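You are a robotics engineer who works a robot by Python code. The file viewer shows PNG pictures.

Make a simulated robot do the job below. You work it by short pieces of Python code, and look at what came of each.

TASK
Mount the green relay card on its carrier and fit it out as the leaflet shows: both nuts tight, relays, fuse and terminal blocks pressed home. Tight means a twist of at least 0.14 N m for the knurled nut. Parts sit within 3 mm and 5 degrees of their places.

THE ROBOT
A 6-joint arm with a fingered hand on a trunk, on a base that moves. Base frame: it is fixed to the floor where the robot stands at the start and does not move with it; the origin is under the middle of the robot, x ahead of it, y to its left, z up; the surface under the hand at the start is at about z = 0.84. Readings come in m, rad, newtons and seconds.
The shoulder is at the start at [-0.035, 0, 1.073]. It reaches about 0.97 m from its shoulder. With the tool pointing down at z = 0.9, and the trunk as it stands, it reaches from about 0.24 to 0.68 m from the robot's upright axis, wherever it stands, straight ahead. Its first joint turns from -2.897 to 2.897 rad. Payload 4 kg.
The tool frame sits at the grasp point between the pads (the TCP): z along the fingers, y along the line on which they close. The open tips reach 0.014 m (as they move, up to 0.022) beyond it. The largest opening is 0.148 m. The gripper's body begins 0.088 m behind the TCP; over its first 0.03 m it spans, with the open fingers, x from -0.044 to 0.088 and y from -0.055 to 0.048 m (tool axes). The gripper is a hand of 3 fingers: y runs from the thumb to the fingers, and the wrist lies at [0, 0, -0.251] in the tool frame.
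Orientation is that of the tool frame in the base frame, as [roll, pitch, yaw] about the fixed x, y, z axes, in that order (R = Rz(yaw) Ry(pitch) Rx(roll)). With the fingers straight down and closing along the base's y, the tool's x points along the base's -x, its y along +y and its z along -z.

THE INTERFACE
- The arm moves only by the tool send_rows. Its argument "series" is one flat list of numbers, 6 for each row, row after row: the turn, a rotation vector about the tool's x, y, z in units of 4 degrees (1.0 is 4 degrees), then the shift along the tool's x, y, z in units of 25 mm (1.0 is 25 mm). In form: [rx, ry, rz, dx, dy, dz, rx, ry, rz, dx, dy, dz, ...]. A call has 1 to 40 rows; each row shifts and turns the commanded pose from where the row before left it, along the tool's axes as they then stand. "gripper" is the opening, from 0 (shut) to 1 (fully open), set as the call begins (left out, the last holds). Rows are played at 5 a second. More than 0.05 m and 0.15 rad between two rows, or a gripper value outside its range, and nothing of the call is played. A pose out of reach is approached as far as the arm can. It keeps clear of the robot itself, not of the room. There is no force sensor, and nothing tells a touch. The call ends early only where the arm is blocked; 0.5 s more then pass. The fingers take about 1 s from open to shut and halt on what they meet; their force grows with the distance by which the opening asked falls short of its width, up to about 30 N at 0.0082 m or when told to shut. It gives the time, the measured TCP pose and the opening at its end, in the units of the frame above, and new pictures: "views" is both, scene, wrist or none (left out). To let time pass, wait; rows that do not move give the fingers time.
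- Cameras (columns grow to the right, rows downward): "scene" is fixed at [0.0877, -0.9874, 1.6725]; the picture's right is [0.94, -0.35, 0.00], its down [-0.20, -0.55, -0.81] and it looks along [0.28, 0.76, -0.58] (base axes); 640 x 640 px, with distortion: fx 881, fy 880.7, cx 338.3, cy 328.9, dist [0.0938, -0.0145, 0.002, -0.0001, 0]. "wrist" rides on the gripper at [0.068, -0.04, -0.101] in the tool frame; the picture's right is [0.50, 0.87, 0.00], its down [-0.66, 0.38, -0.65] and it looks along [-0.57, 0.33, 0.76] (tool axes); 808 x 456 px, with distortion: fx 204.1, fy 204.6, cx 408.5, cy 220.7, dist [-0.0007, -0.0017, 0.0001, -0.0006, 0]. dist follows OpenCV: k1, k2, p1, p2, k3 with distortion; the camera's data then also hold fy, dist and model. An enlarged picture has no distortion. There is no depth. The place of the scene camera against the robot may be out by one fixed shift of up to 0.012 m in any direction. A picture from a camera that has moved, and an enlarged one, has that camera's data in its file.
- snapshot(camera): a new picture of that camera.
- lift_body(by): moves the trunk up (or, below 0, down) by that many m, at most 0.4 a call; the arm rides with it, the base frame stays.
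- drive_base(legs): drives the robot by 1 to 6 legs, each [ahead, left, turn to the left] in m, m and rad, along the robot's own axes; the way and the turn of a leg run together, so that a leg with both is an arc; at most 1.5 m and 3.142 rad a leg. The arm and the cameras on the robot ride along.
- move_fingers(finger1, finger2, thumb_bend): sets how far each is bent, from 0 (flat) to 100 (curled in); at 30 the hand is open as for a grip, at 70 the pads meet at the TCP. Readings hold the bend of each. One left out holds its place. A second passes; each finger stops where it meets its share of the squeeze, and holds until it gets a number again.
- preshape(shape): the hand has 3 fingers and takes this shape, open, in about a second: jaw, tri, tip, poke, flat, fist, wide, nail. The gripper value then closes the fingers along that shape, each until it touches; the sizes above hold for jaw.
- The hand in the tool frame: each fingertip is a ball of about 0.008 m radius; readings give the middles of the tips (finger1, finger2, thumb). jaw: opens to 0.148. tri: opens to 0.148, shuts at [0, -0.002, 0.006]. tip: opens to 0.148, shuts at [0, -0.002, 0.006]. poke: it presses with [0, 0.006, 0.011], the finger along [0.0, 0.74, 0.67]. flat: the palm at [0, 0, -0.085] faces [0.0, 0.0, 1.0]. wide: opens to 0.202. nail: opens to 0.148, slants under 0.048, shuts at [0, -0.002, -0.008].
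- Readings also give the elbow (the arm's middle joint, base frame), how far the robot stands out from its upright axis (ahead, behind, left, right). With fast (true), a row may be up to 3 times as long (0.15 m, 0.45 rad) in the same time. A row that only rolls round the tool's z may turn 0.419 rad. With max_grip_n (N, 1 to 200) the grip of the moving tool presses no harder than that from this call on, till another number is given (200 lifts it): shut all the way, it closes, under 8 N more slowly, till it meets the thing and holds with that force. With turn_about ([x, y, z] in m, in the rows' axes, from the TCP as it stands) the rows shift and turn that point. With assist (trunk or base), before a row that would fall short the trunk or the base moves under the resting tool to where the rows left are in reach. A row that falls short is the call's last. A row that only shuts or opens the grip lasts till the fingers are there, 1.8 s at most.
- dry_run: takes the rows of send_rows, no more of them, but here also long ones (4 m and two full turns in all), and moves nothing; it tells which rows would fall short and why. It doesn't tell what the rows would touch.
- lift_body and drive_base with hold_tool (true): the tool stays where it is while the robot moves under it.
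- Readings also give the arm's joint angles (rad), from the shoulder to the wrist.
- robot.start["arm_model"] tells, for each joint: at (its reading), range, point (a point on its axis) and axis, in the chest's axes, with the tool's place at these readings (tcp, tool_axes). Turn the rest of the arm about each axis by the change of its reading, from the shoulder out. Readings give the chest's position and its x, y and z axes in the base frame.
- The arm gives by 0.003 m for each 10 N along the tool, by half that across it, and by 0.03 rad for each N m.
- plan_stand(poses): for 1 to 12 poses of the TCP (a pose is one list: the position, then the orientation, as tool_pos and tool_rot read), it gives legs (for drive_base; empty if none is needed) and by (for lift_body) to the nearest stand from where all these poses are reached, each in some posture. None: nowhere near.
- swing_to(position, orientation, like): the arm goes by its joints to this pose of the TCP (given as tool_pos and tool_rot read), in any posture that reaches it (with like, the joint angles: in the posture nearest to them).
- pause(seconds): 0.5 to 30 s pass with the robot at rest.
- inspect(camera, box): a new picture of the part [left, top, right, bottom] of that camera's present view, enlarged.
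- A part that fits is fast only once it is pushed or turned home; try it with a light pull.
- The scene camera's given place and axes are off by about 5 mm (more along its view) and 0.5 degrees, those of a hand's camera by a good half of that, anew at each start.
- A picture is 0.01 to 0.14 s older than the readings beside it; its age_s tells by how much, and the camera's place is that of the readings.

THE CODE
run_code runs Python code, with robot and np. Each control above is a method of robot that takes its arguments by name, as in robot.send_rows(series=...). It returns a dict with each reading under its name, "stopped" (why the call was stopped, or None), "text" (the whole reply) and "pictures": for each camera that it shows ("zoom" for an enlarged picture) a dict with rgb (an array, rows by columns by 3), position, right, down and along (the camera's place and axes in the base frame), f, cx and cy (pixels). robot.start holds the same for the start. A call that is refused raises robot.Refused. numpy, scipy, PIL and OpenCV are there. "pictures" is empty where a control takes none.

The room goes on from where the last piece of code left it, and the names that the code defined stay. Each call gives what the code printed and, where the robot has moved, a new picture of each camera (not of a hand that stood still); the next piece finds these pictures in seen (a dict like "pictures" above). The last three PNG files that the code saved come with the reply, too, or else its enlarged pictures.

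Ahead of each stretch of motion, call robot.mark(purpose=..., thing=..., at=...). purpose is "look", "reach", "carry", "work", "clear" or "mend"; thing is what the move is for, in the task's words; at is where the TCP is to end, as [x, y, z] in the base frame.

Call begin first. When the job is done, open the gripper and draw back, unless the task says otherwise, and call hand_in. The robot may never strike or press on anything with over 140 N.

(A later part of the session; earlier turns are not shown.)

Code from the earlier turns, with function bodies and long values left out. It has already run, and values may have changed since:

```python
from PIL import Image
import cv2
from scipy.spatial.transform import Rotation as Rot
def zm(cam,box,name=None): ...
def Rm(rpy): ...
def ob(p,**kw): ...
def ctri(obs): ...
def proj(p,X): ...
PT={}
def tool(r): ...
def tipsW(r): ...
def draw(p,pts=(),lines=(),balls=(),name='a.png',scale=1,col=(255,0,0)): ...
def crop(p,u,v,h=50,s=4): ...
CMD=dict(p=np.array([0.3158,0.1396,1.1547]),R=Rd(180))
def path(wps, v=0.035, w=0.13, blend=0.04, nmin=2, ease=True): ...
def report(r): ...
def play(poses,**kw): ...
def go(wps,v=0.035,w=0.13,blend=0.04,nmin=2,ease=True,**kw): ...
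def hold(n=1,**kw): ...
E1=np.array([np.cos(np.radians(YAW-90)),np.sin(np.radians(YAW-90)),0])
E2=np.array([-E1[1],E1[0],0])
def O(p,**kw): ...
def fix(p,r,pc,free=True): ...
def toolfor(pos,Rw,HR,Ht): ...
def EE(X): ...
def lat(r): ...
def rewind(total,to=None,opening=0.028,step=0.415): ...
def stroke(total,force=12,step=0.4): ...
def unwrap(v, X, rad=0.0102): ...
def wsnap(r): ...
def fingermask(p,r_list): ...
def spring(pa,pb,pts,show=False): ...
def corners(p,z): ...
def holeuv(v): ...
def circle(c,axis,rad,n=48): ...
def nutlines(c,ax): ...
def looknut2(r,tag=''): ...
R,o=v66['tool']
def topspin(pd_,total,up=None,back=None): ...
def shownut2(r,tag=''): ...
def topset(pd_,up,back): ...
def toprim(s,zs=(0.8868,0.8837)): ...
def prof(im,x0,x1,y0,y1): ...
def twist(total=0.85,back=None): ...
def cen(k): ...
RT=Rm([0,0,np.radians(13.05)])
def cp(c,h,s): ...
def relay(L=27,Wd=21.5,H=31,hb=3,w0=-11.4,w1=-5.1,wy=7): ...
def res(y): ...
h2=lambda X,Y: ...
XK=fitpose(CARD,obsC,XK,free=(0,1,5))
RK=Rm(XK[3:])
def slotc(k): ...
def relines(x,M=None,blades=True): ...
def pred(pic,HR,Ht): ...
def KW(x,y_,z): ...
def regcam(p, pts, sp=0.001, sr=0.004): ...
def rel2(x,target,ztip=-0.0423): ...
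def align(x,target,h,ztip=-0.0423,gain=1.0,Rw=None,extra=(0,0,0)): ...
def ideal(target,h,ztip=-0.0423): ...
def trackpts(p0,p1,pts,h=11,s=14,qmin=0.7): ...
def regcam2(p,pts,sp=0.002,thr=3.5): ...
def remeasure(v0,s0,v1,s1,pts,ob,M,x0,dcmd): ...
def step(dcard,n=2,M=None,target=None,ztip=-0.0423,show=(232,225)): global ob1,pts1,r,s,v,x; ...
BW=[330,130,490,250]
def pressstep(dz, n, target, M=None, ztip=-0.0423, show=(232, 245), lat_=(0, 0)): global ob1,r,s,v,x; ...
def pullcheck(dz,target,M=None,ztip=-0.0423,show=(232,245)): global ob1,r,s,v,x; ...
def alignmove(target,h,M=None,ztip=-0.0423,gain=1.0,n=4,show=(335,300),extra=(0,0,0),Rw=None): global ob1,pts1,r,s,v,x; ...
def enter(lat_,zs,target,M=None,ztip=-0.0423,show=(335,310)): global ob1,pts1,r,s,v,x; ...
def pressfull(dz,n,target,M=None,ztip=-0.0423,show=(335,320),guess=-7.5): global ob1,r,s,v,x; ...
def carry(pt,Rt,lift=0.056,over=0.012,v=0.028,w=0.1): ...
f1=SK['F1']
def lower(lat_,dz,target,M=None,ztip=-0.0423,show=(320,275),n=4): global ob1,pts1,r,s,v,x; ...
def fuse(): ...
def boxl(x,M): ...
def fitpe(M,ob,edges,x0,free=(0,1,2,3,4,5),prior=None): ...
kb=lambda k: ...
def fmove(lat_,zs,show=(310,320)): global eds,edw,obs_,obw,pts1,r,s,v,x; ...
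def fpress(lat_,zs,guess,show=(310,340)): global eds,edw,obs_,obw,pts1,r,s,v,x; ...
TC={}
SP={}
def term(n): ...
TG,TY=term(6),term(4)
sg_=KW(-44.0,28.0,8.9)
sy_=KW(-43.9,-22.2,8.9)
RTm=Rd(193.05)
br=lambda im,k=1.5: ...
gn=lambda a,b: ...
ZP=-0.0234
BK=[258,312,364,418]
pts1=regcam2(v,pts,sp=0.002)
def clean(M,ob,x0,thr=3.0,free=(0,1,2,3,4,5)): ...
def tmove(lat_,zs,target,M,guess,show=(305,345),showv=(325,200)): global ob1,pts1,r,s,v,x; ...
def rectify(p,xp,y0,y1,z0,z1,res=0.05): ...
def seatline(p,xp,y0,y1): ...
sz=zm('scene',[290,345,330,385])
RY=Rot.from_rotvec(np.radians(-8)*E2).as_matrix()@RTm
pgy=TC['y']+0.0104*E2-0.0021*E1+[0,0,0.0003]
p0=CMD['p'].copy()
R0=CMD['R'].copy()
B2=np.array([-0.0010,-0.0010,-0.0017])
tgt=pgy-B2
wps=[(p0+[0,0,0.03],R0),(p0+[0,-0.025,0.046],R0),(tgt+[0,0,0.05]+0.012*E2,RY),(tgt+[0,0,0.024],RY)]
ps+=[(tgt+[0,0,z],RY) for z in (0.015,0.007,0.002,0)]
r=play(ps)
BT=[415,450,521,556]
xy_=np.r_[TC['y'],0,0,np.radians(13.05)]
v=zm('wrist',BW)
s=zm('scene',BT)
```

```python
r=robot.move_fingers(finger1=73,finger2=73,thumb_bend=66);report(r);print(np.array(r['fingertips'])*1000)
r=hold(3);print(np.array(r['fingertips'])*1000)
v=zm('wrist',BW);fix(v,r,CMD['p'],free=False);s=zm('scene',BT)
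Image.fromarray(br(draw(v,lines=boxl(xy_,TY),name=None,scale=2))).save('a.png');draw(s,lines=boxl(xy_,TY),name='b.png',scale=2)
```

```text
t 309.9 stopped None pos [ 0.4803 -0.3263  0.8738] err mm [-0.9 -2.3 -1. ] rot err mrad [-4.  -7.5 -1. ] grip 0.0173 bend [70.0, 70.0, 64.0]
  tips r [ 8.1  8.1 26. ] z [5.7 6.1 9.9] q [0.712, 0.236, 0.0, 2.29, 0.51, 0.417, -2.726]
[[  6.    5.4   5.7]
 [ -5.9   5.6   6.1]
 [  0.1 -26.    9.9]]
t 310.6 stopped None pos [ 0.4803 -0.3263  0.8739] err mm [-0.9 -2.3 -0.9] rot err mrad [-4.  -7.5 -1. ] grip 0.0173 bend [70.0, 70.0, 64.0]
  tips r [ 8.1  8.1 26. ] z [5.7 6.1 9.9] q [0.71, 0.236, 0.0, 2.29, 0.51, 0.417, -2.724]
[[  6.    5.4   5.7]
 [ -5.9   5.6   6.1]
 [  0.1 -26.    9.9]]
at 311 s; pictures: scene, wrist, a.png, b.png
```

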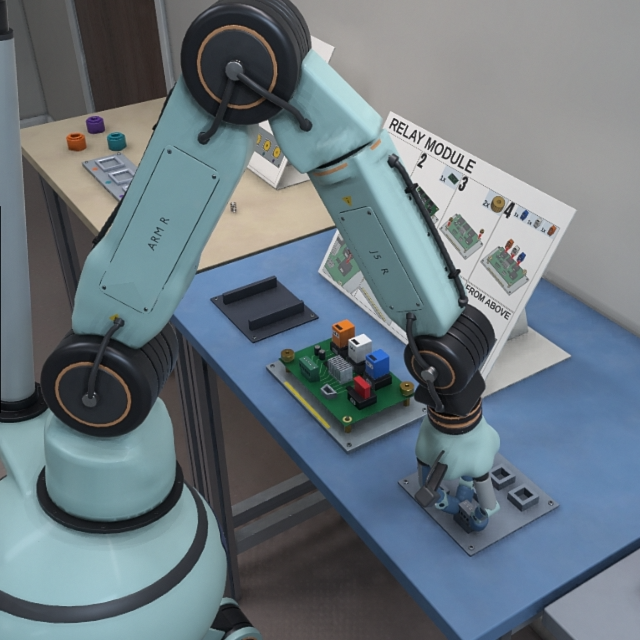

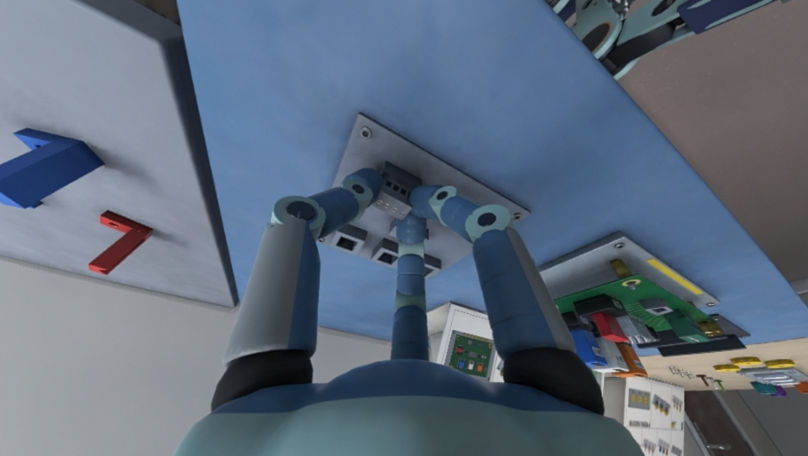

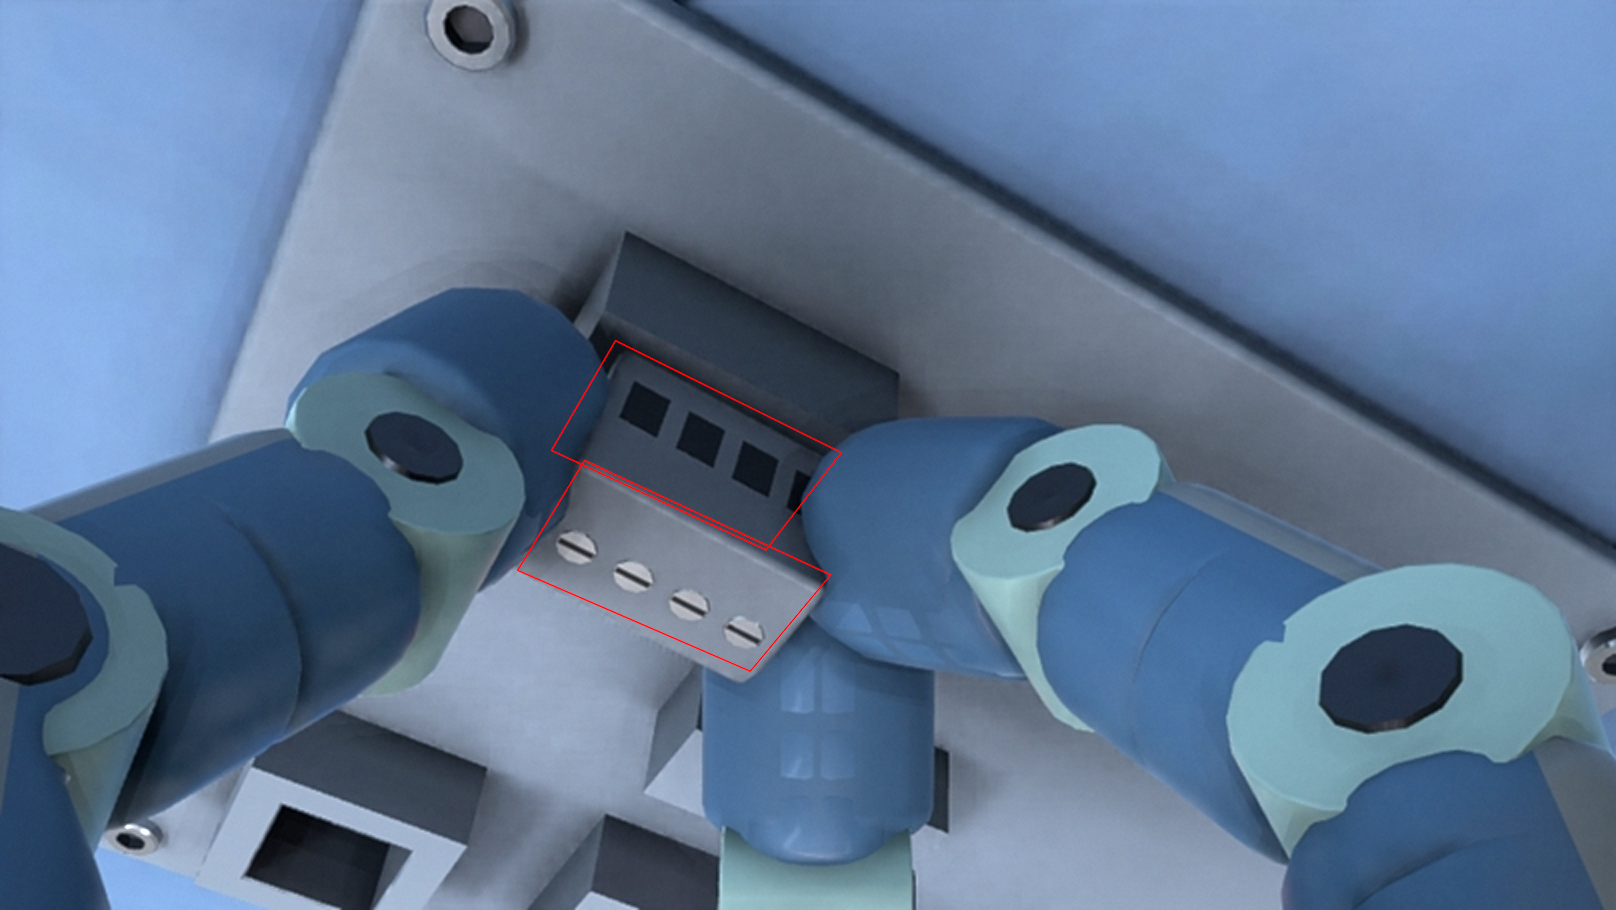

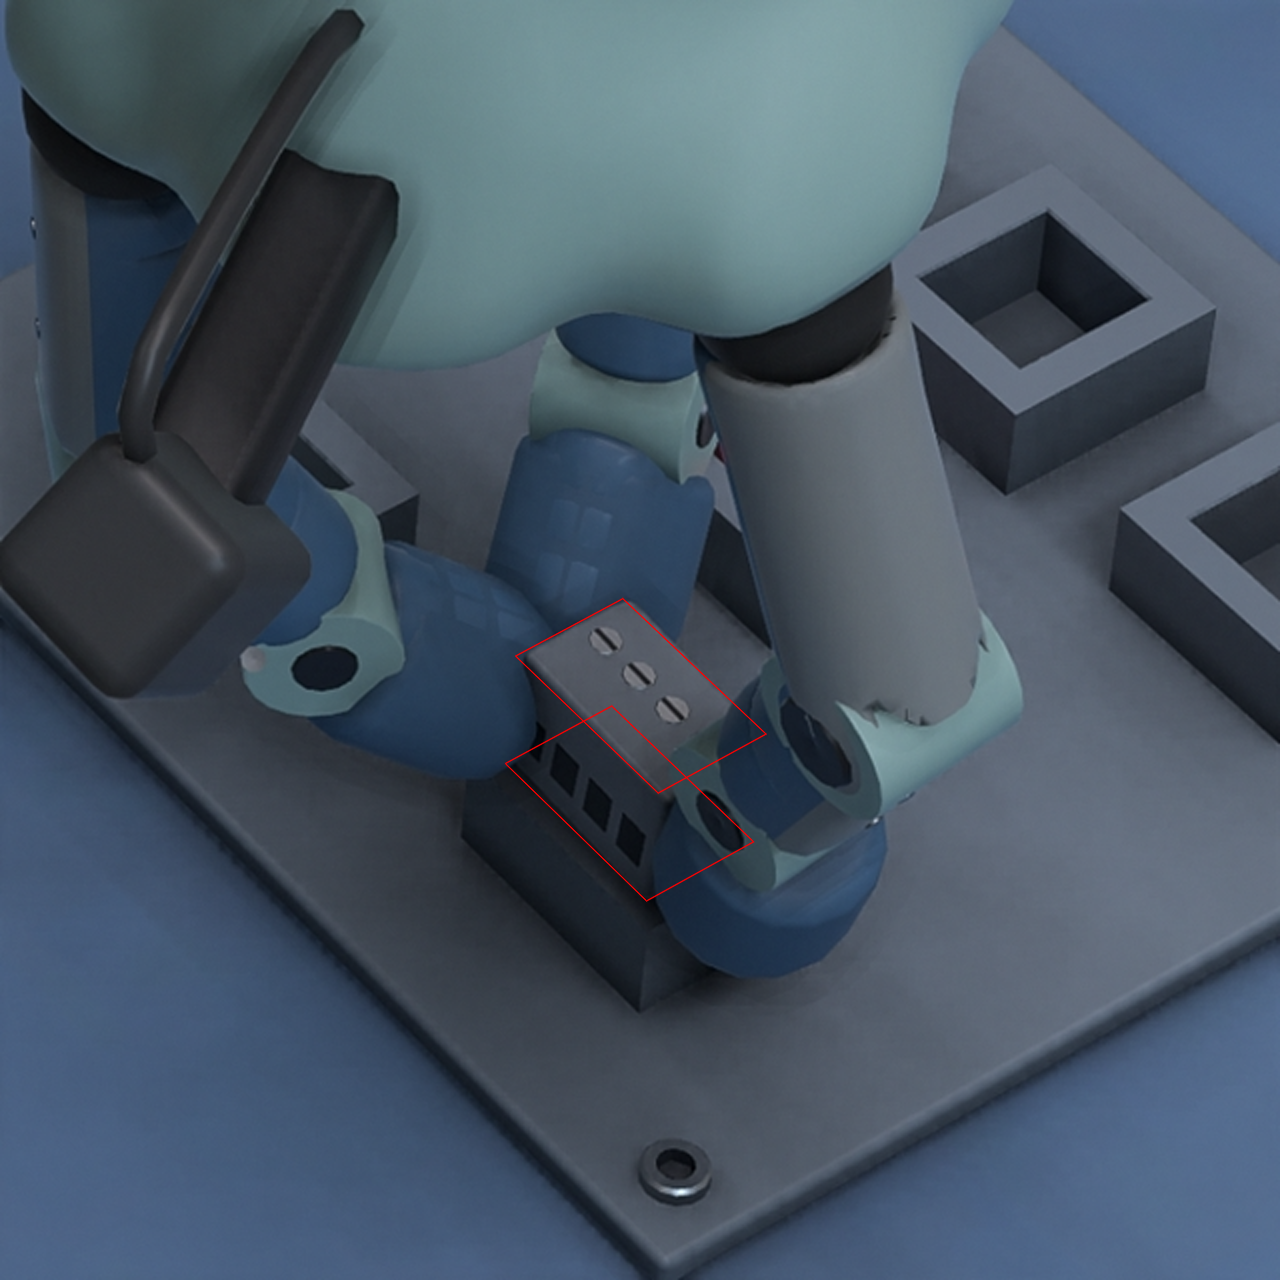

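```python
robot.mark(purpose='carry',thing='grey terminal block',at=list(sy_+0.011*E2+[0,0,0.0155]))
p0=CMD['p'].copy()
r=play([(p0+[0,0,z],RY) for z in (0.003,0.009,0.018,0.028,0.035)]);print(np.array(r['fingertips'])*1000)
v=zm('wrist',BW);fix(v,r,CMD['p'],free=True);s=zm('scene',BT)
Image.fromarray(br(cv2.resize(v['rgb'],None,fx=2,fy=2,interpolation=cv2.INTER_CUBIC))).save('a.png');Image.fromarray(br(crop(s,330,280,160,4))).save('b.png')
```

```text
t 312.1 stopped None pos [ 0.4807 -0.3235  0.9069] err mm [-0.5  0.5 -2.9] rot err mrad [ 0.6 -5.4 -4.3] grip 0.0173 bend [70.0, 70.0, 64.0]
  tips r [ 8.1  8.3 25.3] z [ 5.7  5.5 10.1] q [0.723, 0.157, 0.0, 2.267, 0.424, 0.518, -2.639]
[[  6.    5.4   5.7]
 [ -5.5   6.2   5.5]
 [  0.7 -25.3  10.1]]
at 312 s; pictures: scene, wrist, a.png, b.png
```

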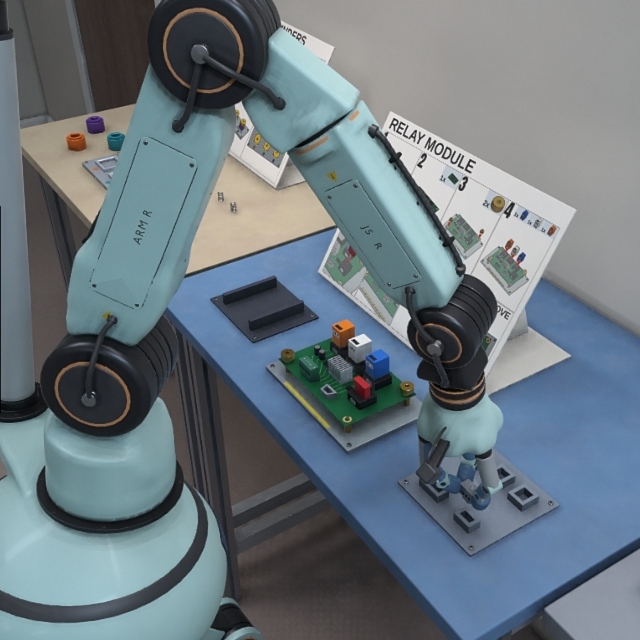

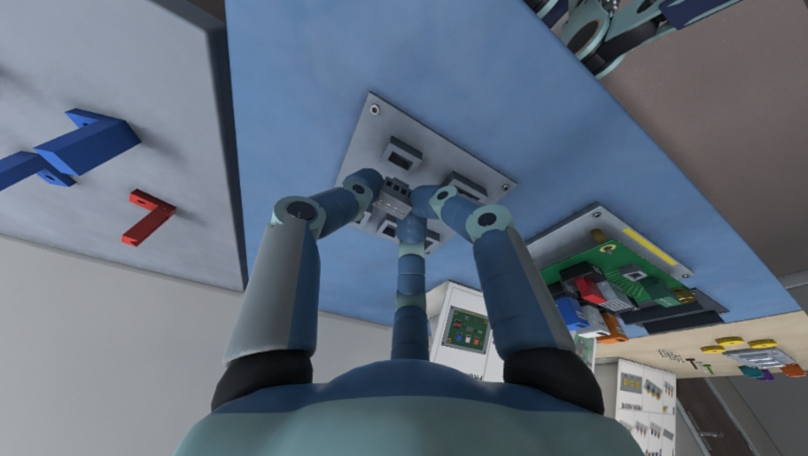

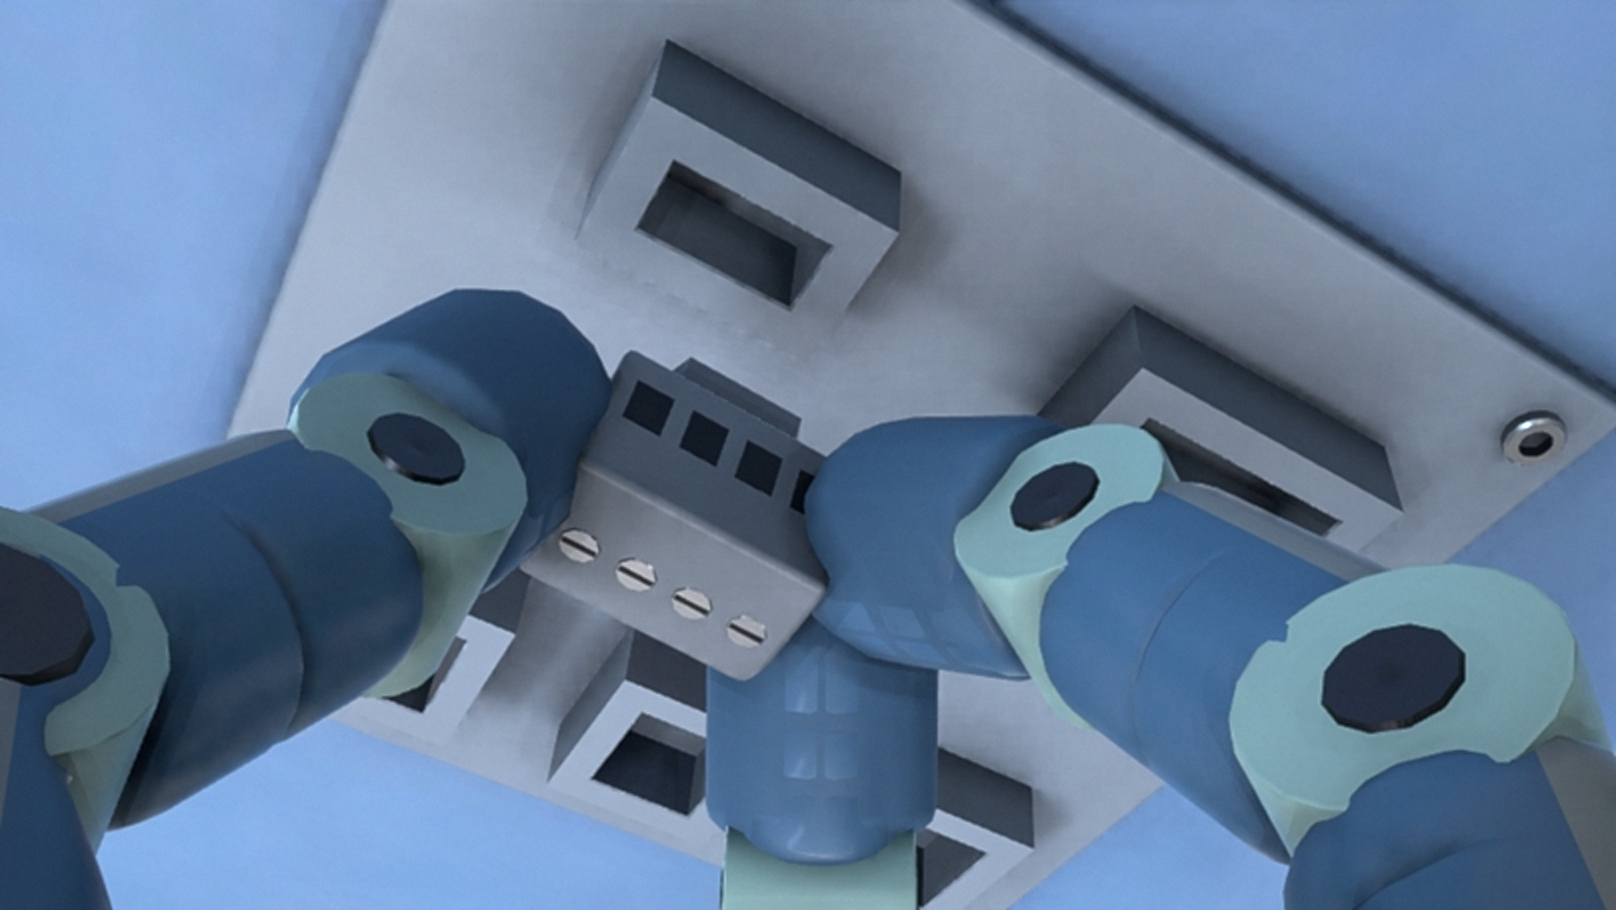

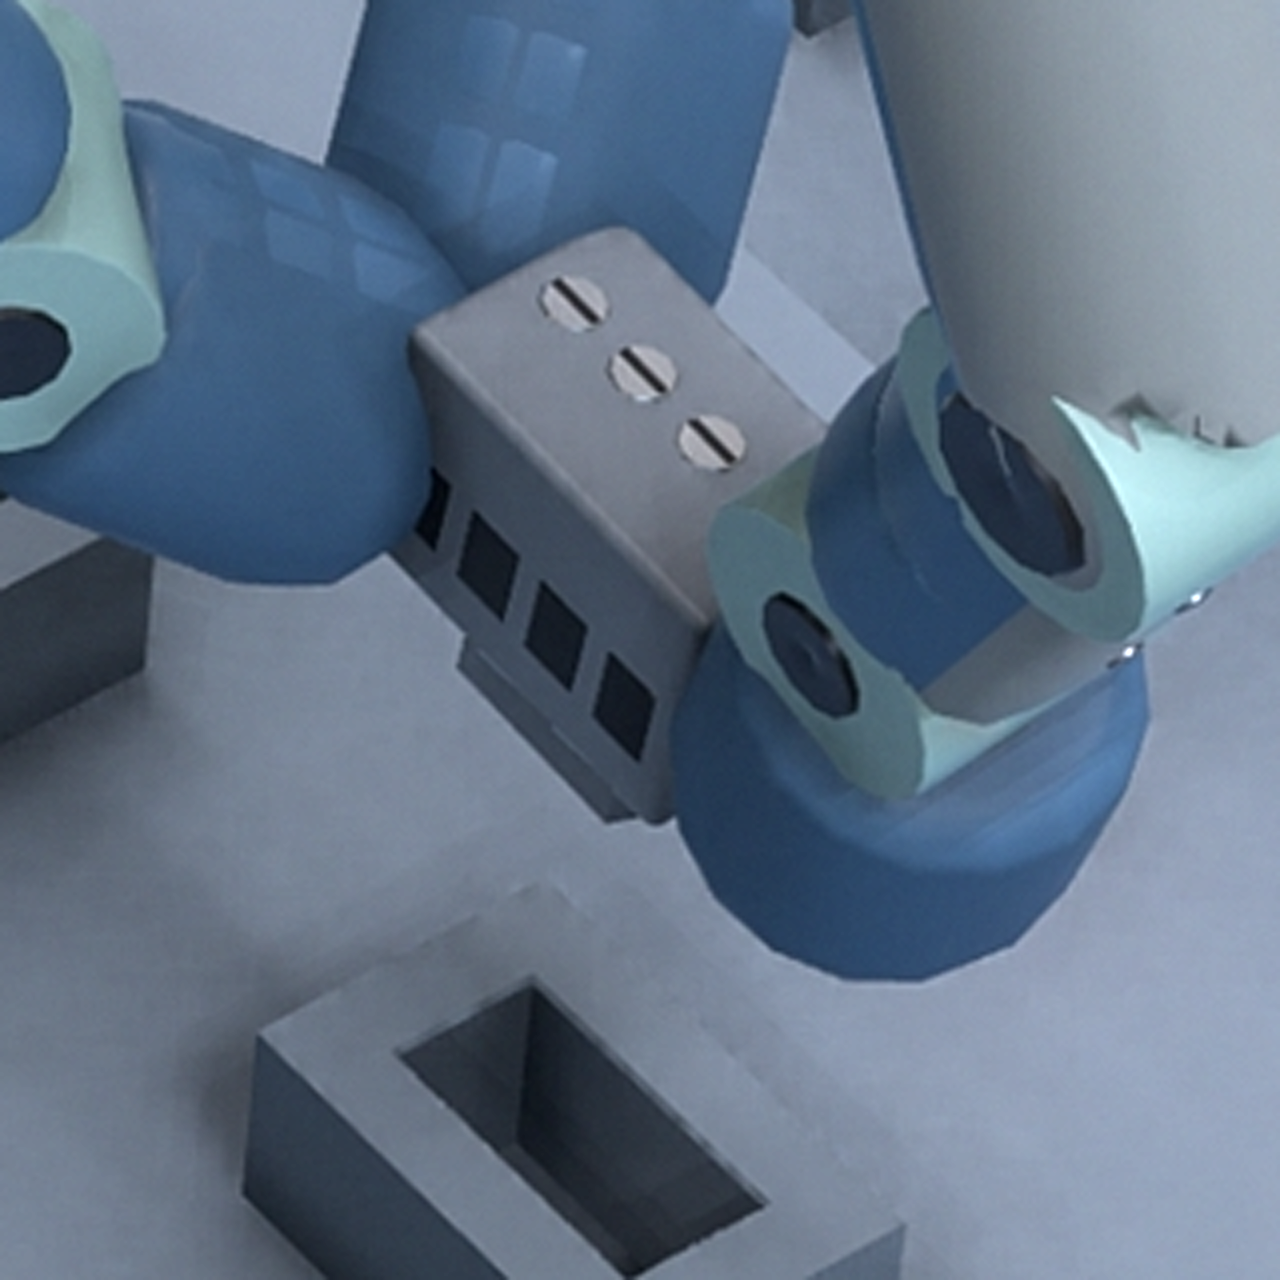

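```python
yn=lambda a,b:TC['y']+RT@np.array([a,b-0.05,-15.6])/1000
pts=[(yn(-9.3,-13.9),*h2(651,96)),(yn(-9.3,13.9),*h2(900,233)),(gn(-9.35,-18.9),*h2(1143,368)),(gn(-9.35,18.9),*h2(1404,513)),(PT['t_nl'],*h2(1535,441))]
regcam2(v,pts,sp=0.002)
fs=cp((330,280),160,4)
TY['pnl']=np.array([-3.6,5.67,-23.4])/1000;TY['pnr']=np.array([-3.6,-5.67,-23.4])/1000
obv=O(v,s4=h2(579,545),s3=h2(636,574),s2=h2(692,602),s1=h2(747,631),w4=h2(648,408),w3=h2(704,438),w2=h2(759,467),bnr=h2(631,347),fl=h2(746,684),nl=h2(831,593),pnr=h2(691,357),pnl=h2(800,418))
obs2=O(s,s1=fs(574,302),s2=fs(642,371),s3=fs(712,441),w2=fs(488,565),w3=fs(556,635),w4=fs(625,706),nl=fs(406,330),fl=fs(622,221),pnl=fs(457,664),pnr=fs(609,824))
x,ob1=clean(TY,obv+obs2,xy_+[0,0,0.036,0,0,0],thr=3.5);Rx=Rm(x[3:])
print(x[:3],np.degrees(Rot.from_matrix(RT.T@Rx).as_rotvec()).round(2))
for a,b in (((691,357),(609,824)),((800,418),(457,664))):
    X,e=ctri([(v,*h2(*a)),(s,*fs(*b))]);print('plug',(Rx.T@(X-x[:3])*1000).round(2),e)
HRy,Hty=CMD['R'].T@Rx,CMD['R'].T@(x[:3]-CMD['p']);print(Hty*1000)
pt,Rt=toolfor(sy_+[0,0,-ZP+0.007],RK,HRy,Hty);print(pt,(RK.T@(pt-XK[:3])*1000).round(1),'tool z in card',(RK.T@Rt[:,2]).round(3),np.degrees(Rot.from_matrix(Rt).as_euler('xyz')))
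# clearances at the seat
ps_=pt-[0,0,0.007+0.00785]+[0,0,-0.002]
for nm,P in dict(f1tip=(6,5.4,5.7),f2tip=(-5.5,6.2,5.5),th=(0.7,-25.3,10.1),f2kn=(-24,15,-9),f1kn=(24,15,-9)).items(): print(nm,(RK.T@(ps_+Rt@np.array(P)/1000-XK[:3])*1000).round(1))
```

```text
cam shift mm [ 0.47 -3.12 -1.4 ] mrad [-3.3  0.1  4.3] res [ 0.2  0.6 -0.8 -0.   0.1 -0.2 -0.1 -1.1  0.5  0.4]
n 22 scene 10 rms 1.16
[ 0.4846 -0.3353  0.9077] [ 7.04 -0.54  0.96]
plug [ -3.53  -5.6  -23.35] [0.01, 0.01]
plug [ -4.29   5.39 -22.28] [0.04, 0.04]
[ -0.5256 -11.7474   2.1839]
[ 0.3958 -0.0632  0.9105] [-44.5 -10.3  39.9] tool z in card [ 0.129 -0.124 -0.984] [-172.8995    7.4628 -167.2851]
f1tip [-49.6  -5.6  16. ]
f2tip [-38.3  -4.8  17.6]
th [-44.3 -36.6  16.2]
f2kn [-21.6   5.7  33.2]
f1kn [-69.2   5.7  27. ]
at 312 s; pictures: none, as the robot has not moved
```

```python
pt=pt-np.array([0.0012,0.0015,0])
p0=CMD['p'].copy();dirn=(pt-p0)*[1,1,0];dirn/=np.linalg.norm(dirn)
r=go([(p0+[0,0,0.034]+0.012*dirn,RY),(pt+[0,0,0.03]-0.01*dirn,Rt),(pt,Rt)],v=0.03,w=0.1,blend=0.02);print(np.array(r['fingertips'])*1000)
BK=[276,330,382,436]
v=zm('wrist',BW);fix(v,r,CMD['p'],free=True);s=zm('scene',BK)
Image.fromarray(br(cv2.resize(v['rgb'],None,fx=2,fy=2,interpolation=cv2.INTER_CUBIC),1.3)).save('a.png');Image.fromarray(br(crop(s,320,320,160,4))).save('b.png')
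```

```text
t 315.1 stopped None pos [ 0.3952 -0.0667  0.9064] err mm [ 0.6 -2.  -4.1] rot err mrad [ 3.8 -2.  -5.9] grip 0.017 bend [70.0, 70.0, 64.0]
  tips r [ 8.1  8.3 25.3] z [ 5.7  5.5 10.1] q [-0.279, -0.063, 0.0, 2.555, -0.487, 0.44, -0.836]
[[  6.    5.4   5.7]
 [ -5.5   6.2   5.5]
 [  0.7 -25.3  10.1]]
at 315 s; pictures: scene, wrist, a.png, b.png
```

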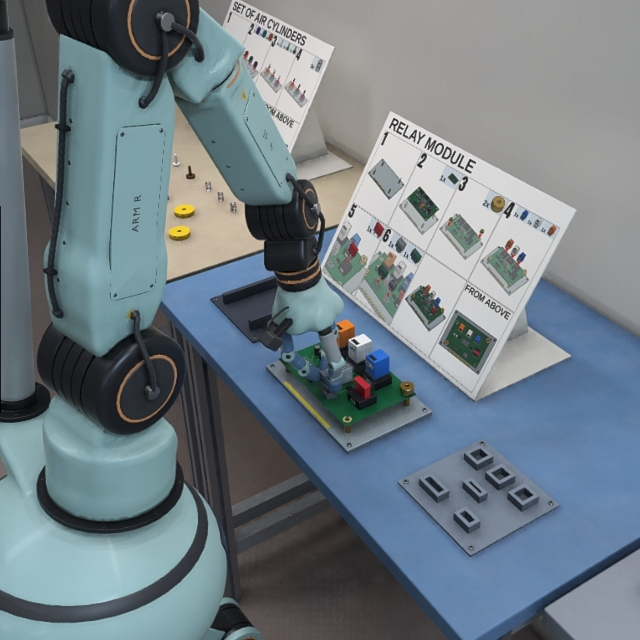

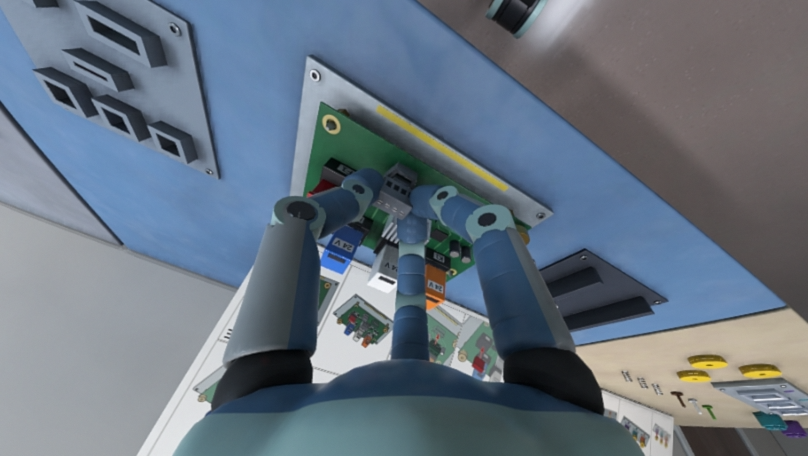

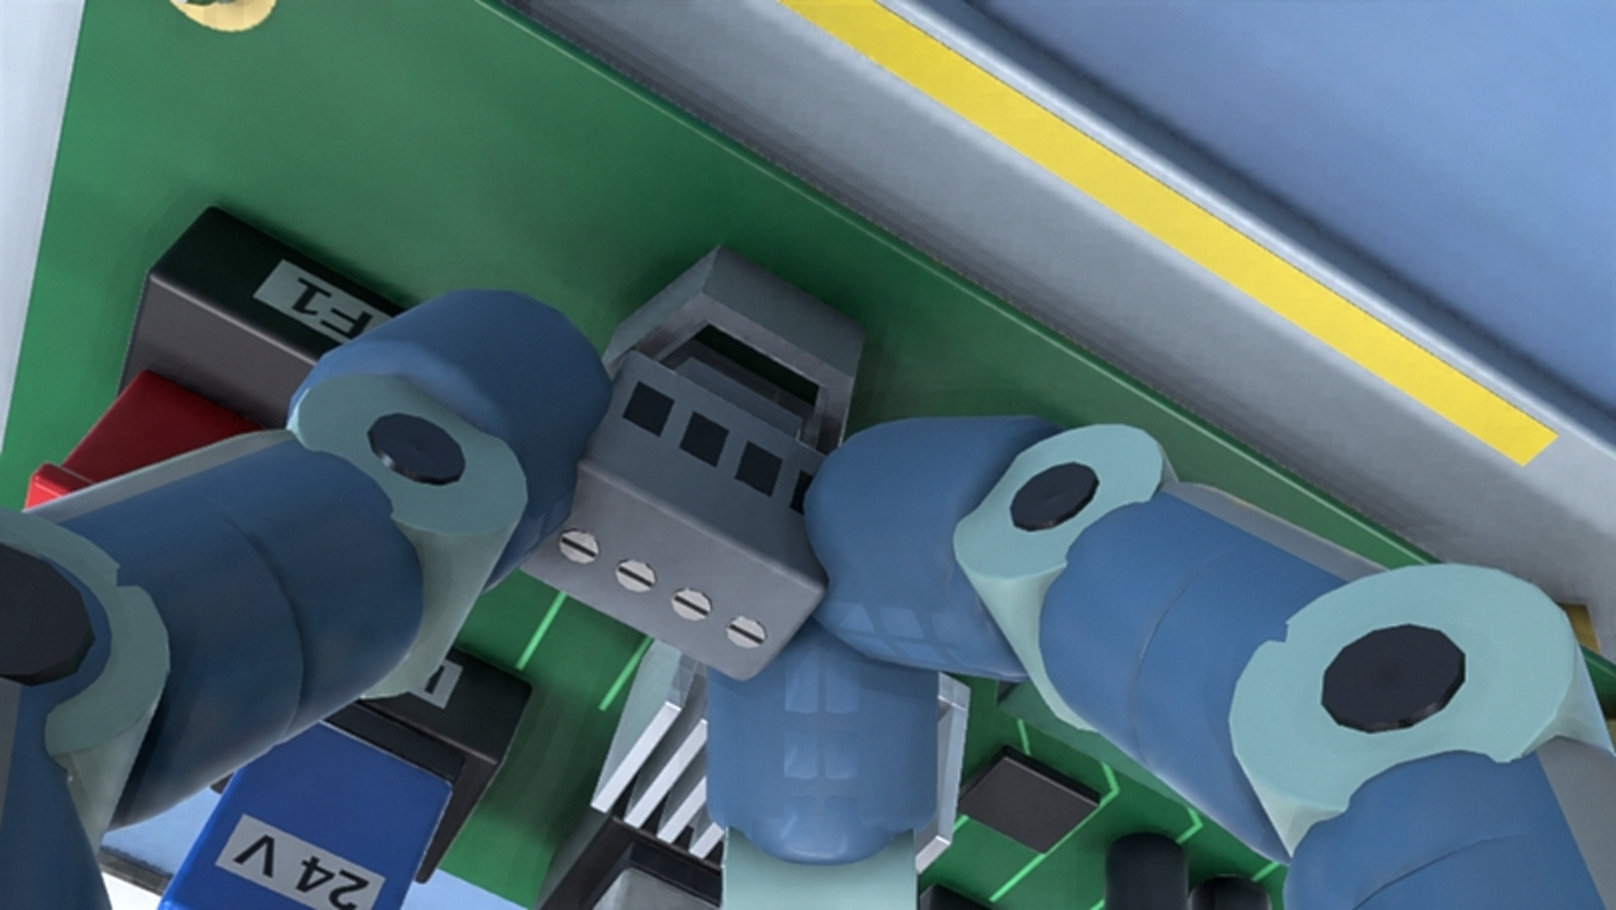

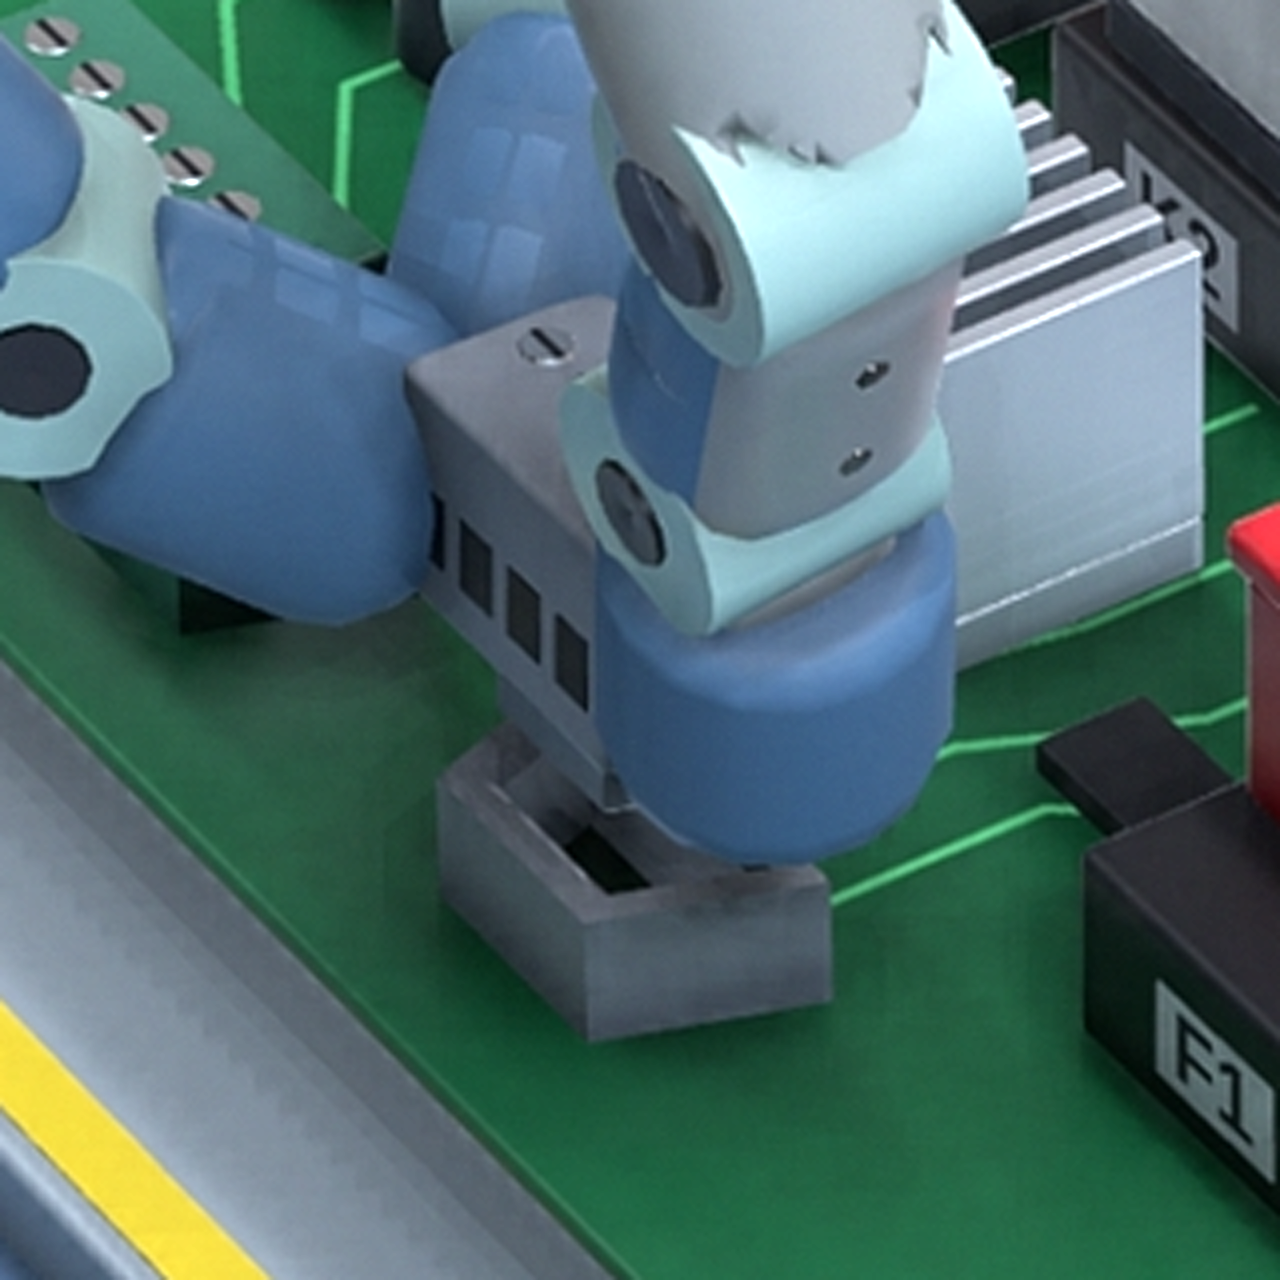

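```python
fs=cp((320,320),160,4)
def foot(k):
    a=SP['y'][k].copy();a[2]=XK[2];return a
pts=[(foot('nr'),*h2(721,243)),(foot('nl'),*h2(865,328)),(SP['y']['nr'],*h2(702,291)),(SP['y']['nl'],*h2(856,377)),
     (f1+RK@[-0.0146,-0.0146,-0.0008],*h2(148,271)),(hs_fr,*h2(592,806))]
for X,u,w in pts: print(proj(v,X)[0].round(1),(round(u,1),round(w,1)))
pts1=regcam2(v,pts,sp=0.002)
ob=O(v,s4=h2(579,546),s3=h2(636,575),s2=h2(692,603),s1=h2(747,632),w4=h2(648,408),w3=h2(704,438),w2=h2(759,467),bnr=h2(631,347),fl=h2(746,684),nl=h2(831,593),pnr=h2(691,357),pnl=h2(800,418))+\
   O(s,s1=fs(546,346),w2=fs(476,568),w3=fs(523,615),w4=fs(572,663),nl=fs(403,368),pnl=fs(498,712),pnr=fs(604,808))
x,ob1=clean(TY,ob,np.r_[sy_+[0,0,0.029],XK[3:]])
rel2(x,sy_,ZP)
R=Rm(x[3:])
for p,k,u,w in ob: print('v' if p is v else 's',k,(proj(p,x[:3]+R@TY[k])[0]-(u,w)).round(1))
Image.fromarray(br(crop(s,320,320,160,4))).save('a.png');Image.fromarray(br(cv2.resize(v['rgb'],None,fx=2,fy=2,interpolation=cv2.INTER_CUBIC))).save('b.png')
```

```text
Traceback (most recent call last):
  File "code185", line 5, in <module>
    (f1+RK@[-0.0146,-0.0146,-0.0008],*h2(148,271)),(hs_fr,*h2(592,806))]
                                                    ^^^^^
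NameError: name 'hs_fr' is not defined
at 315 s; pictures: none, as the robot has not moved
```

```python
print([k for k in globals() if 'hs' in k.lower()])
for X,u,w in pts1: print((RK.T@(X-XK[:3])*1000).round(1),round(u,1),round(w,1), proj(v,X)[0].round(1))
for c in [(-17,-13.5),(3,-13.5),(-17,20.3),(3,20.3)]:
    X=KW(c[0],c[1],(0.8943-XK[2])*1000);print(c,(proj(v,X)[0]*2+0.5).round(1))
Image.fromarray(br(crop(s,320,320,160,4))).save('a.png');Image.fromarray(br(cv2.resize(v['rgb'],None,fx=2,fy=2,interpolation=cv2.INTER_CUBIC))).save('b.png')
```

```text
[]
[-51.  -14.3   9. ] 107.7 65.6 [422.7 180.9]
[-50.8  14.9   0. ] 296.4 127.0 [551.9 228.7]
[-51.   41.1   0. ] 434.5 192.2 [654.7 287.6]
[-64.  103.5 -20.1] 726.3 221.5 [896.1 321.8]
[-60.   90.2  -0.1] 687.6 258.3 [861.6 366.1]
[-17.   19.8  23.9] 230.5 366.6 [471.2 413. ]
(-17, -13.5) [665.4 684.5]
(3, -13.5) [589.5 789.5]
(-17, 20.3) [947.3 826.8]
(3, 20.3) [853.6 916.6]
at 315 s; pictures: a.png, b.png
```

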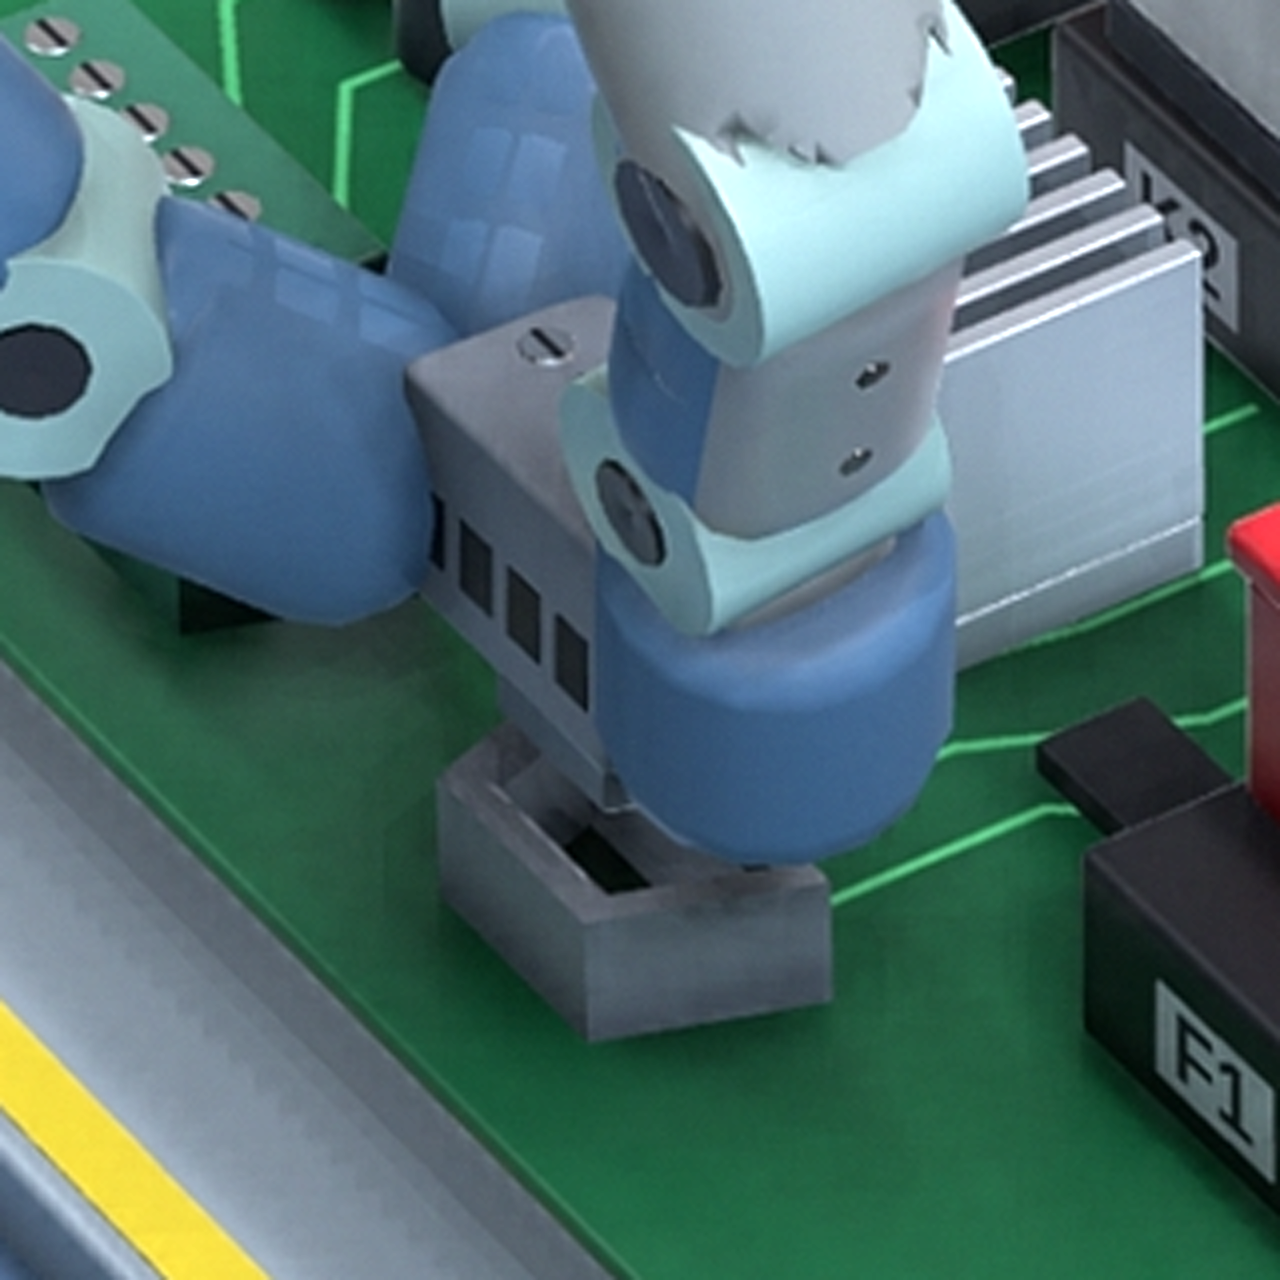

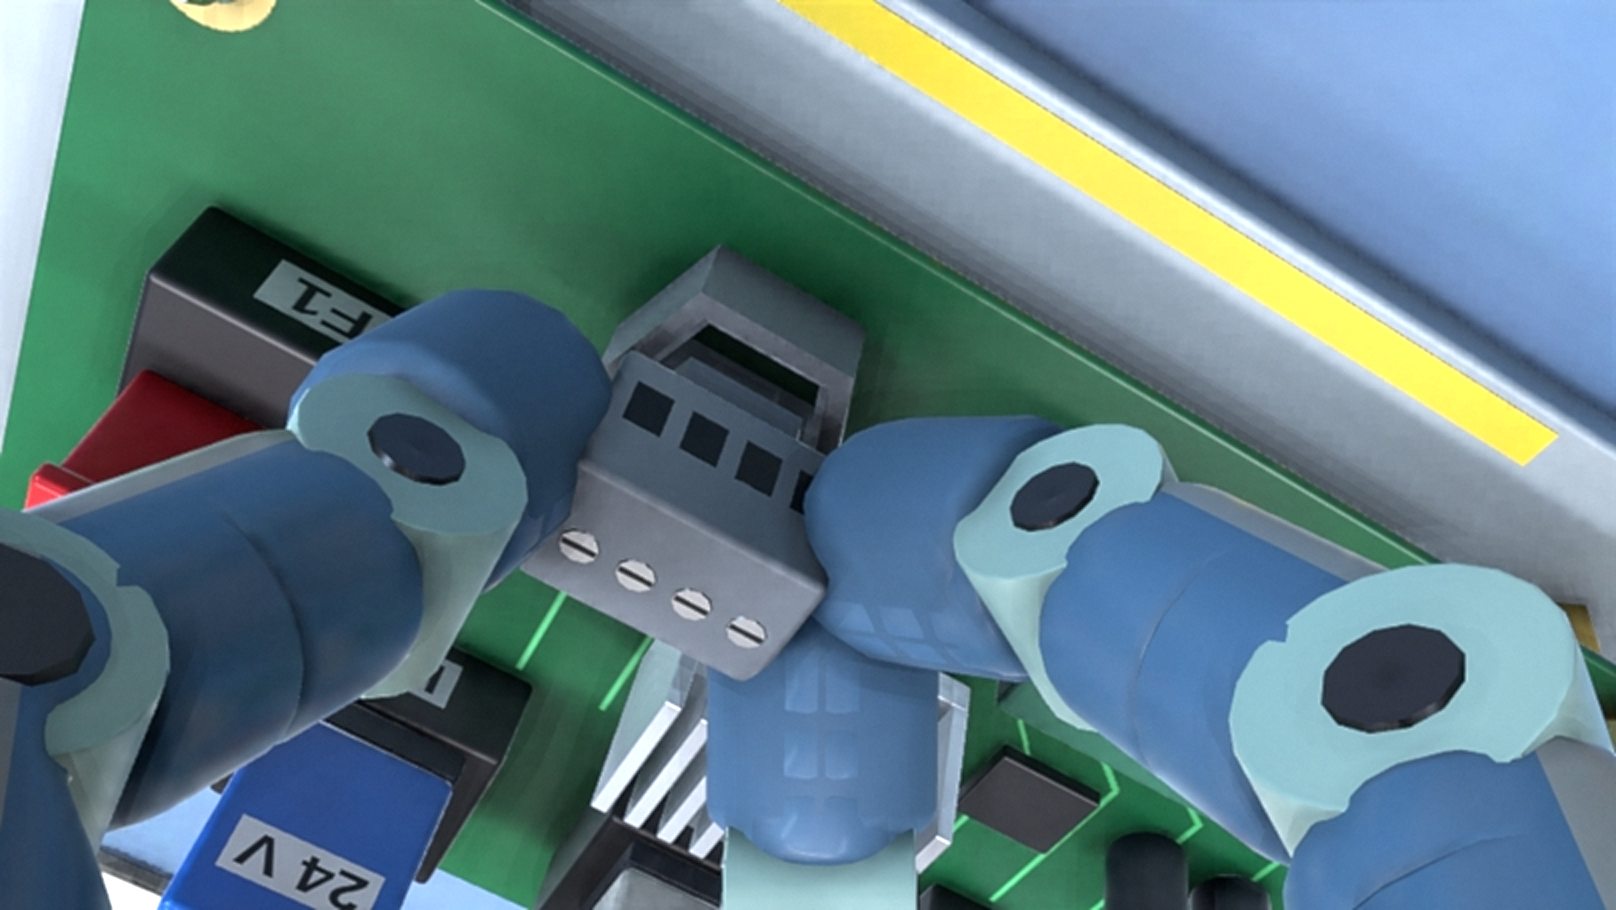

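```python
hs_fr=KW(3,-13.5,23.8)
pts=[(foot('nr'),*h2(721,243)),(foot('nl'),*h2(865,328)),(SP['y']['nr'],*h2(702,291)),(SP['y']['nl'],*h2(856,377)),
     (f1+RK@[-0.0146,-0.0146,-0.0008],*h2(148,271)),(hs_fr,*h2(592,806)),(KW(-17,19.8,23.9),*h2(970,690))]
for X,u,w in pts: print(proj(v,X)[0].round(1),(round(u,1),round(w,1)))
pts=pts[:-1]
pts1=regcam2(v,pts,sp=0.002)
for X,u,w in pts: print((proj(v,X)[0]-(u,w)).round(1))
ob=O(v,s4=h2(579,546),s3=h2(636,575),s2=h2(692,603),s1=h2(747,632),w4=h2(648,408),w3=h2(704,438),w2=h2(759,467),bnr=h2(631,347),fl=h2(746,684),nl=h2(831,593),pnr=h2(691,357),pnl=h2(800,418))+\
   O(s,s1=fs(546,346),w2=fs(476,568),w3=fs(523,615),w4=fs(572,663),nl=fs(403,368),pnl=fs(498,712),pnr=fs(604,808))
x,ob1=clean(TY,ob,np.r_[sy_+[0,0,0.029],XK[3:]])
rel2(x,sy_,ZP)
R=Rm(x[3:])
for p,k,u,w in ob: print('v' if p is v else 's',k,(proj(p,x[:3]+R@TY[k])[0]-(u,w)).round(1))
for k in SP['y']:
    a=proj(s,SP['y'][k])[0];b=proj(s,foot(k))[0];print(k,((a-160)*4+1.5).round(0),((b-160)*4+1.5).round(0))
```

```text
[355.6 114.9] (360.2, 121.2)
[429.3 156. ] (432.2, 163.8)
[345.5 138.4] (350.8, 145.2)
[422.7 180.9] (427.8, 188.2)
[ 74.6 129.2] (73.8, 135.2)
[294.4 394.8] (295.8, 402.8)
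[471.3 412.9] (484.8, 344.8)
cam shift mm [ 1.23 -2.23 -2.37] mrad [-1.9  0.2  7. ] res [-0.9 -0.   1.5 -0.9 -1.4  0.1 -0.4  0.   0.7  0.1  0.6  0.5]
[-0.9 -0. ]
[ 1.5 -0.9]
[-1.4  0.1]
[-0.4  0. ]
[0.7 0.1]
[0.6 0.5]
n 18 scene 7 rms 1.03
tip off (card axes) mm [-0.91 -0.82  6.29] top off [-0.82 -0.92 29.68] rot deg [0.24 0.23 0.04]
v s4 [-0.4  0.3]
v s3 [-0.3  0.7]
v s2 [-0.3  1.4]
v s1 [-0.3  1.4]
v w4 [ 0.5 -0.3]
v w3 [0.4 0.2]
v w2 [0.2 0.8]
v bnr [-0.1 -0.8]
v fl [2.  3.7]
v nl [-0.2 -1.3]
v pnr [-0.1 -0.8]
v pnl [1.  0.1]
s s1 [-0.5 -0.5]
s w2 [0.2 0.7]
s w3 [0.3 0.6]
s w4 [-0.1  0.4]
s nl [-1.8 -0.2]
s pnl [ 0.8 -0.3]
s pnr [0.5 1.8]
nl [438. 782.] [442. 900.]
nr [592. 928.] [ 595. 1047.]
fr [832. 886.] [ 834. 1005.]
fl [595. 650.] [598. 769.]
at 315 s; pictures: none, as the robot has not moved
```

```python
robot.mark(purpose='carry',thing='grey terminal block',at=(CMD['p']+[0.0007,0.001,-0.005]).tolist())
tmove((0.9,0.8),[-2,-4,-5,-5],sy_,TY,-5,show=(310,340))
```

```text
t 316.0 stopped None pos [ 0.3954 -0.065   0.9028] err mm [ 0.1 -1.3 -2.7] rot err mrad [ 3.8 -2.  -5.9] grip 0.017 bend [70.0, 70.0, 64.0]
  tips r [ 8.1  8.3 25.3] z [ 5.7  5.5 10.1] q [-0.281, -0.047, 0.0, 2.555, -0.504, 0.424, -0.817]
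cam shift mm [ 2.31 -1.25 -1.15] mrad [-1.1  2.6  3.8] res [-0.9 -1.8  2.8 -2.6 -6.1  3.9 -0.8  3.2  0.7 -0.7  2.1  0.2]
cam shift mm [ 1.74 -1.26 -1.14] mrad [-1.7  0.7  4.5] res [-1.8 -0.7  1.7 -1.6 -2.1  4.2  0.5 -0.   1.1  0.3]
cam shift mm [ 1.24 -1.23 -1.07] mrad [-2.5 -0.8  5.3] res [-2.6  0.1  0.7 -0.8  0.4  0.3  0.3  0.3]
n 13 scene 5 rms 1.1
tip off (card axes) mm [0.27 0.36 1.48] top off [ 0.03  0.36 24.88] rot deg [ 0.   -0.58 -0.91]
[[  6.    5.4   5.7]
 [ -5.5   6.2   5.5]
 [  0.7 -25.3  10.1]]
at 316 s; pictures: scene, wrist, a.png, b.png
```

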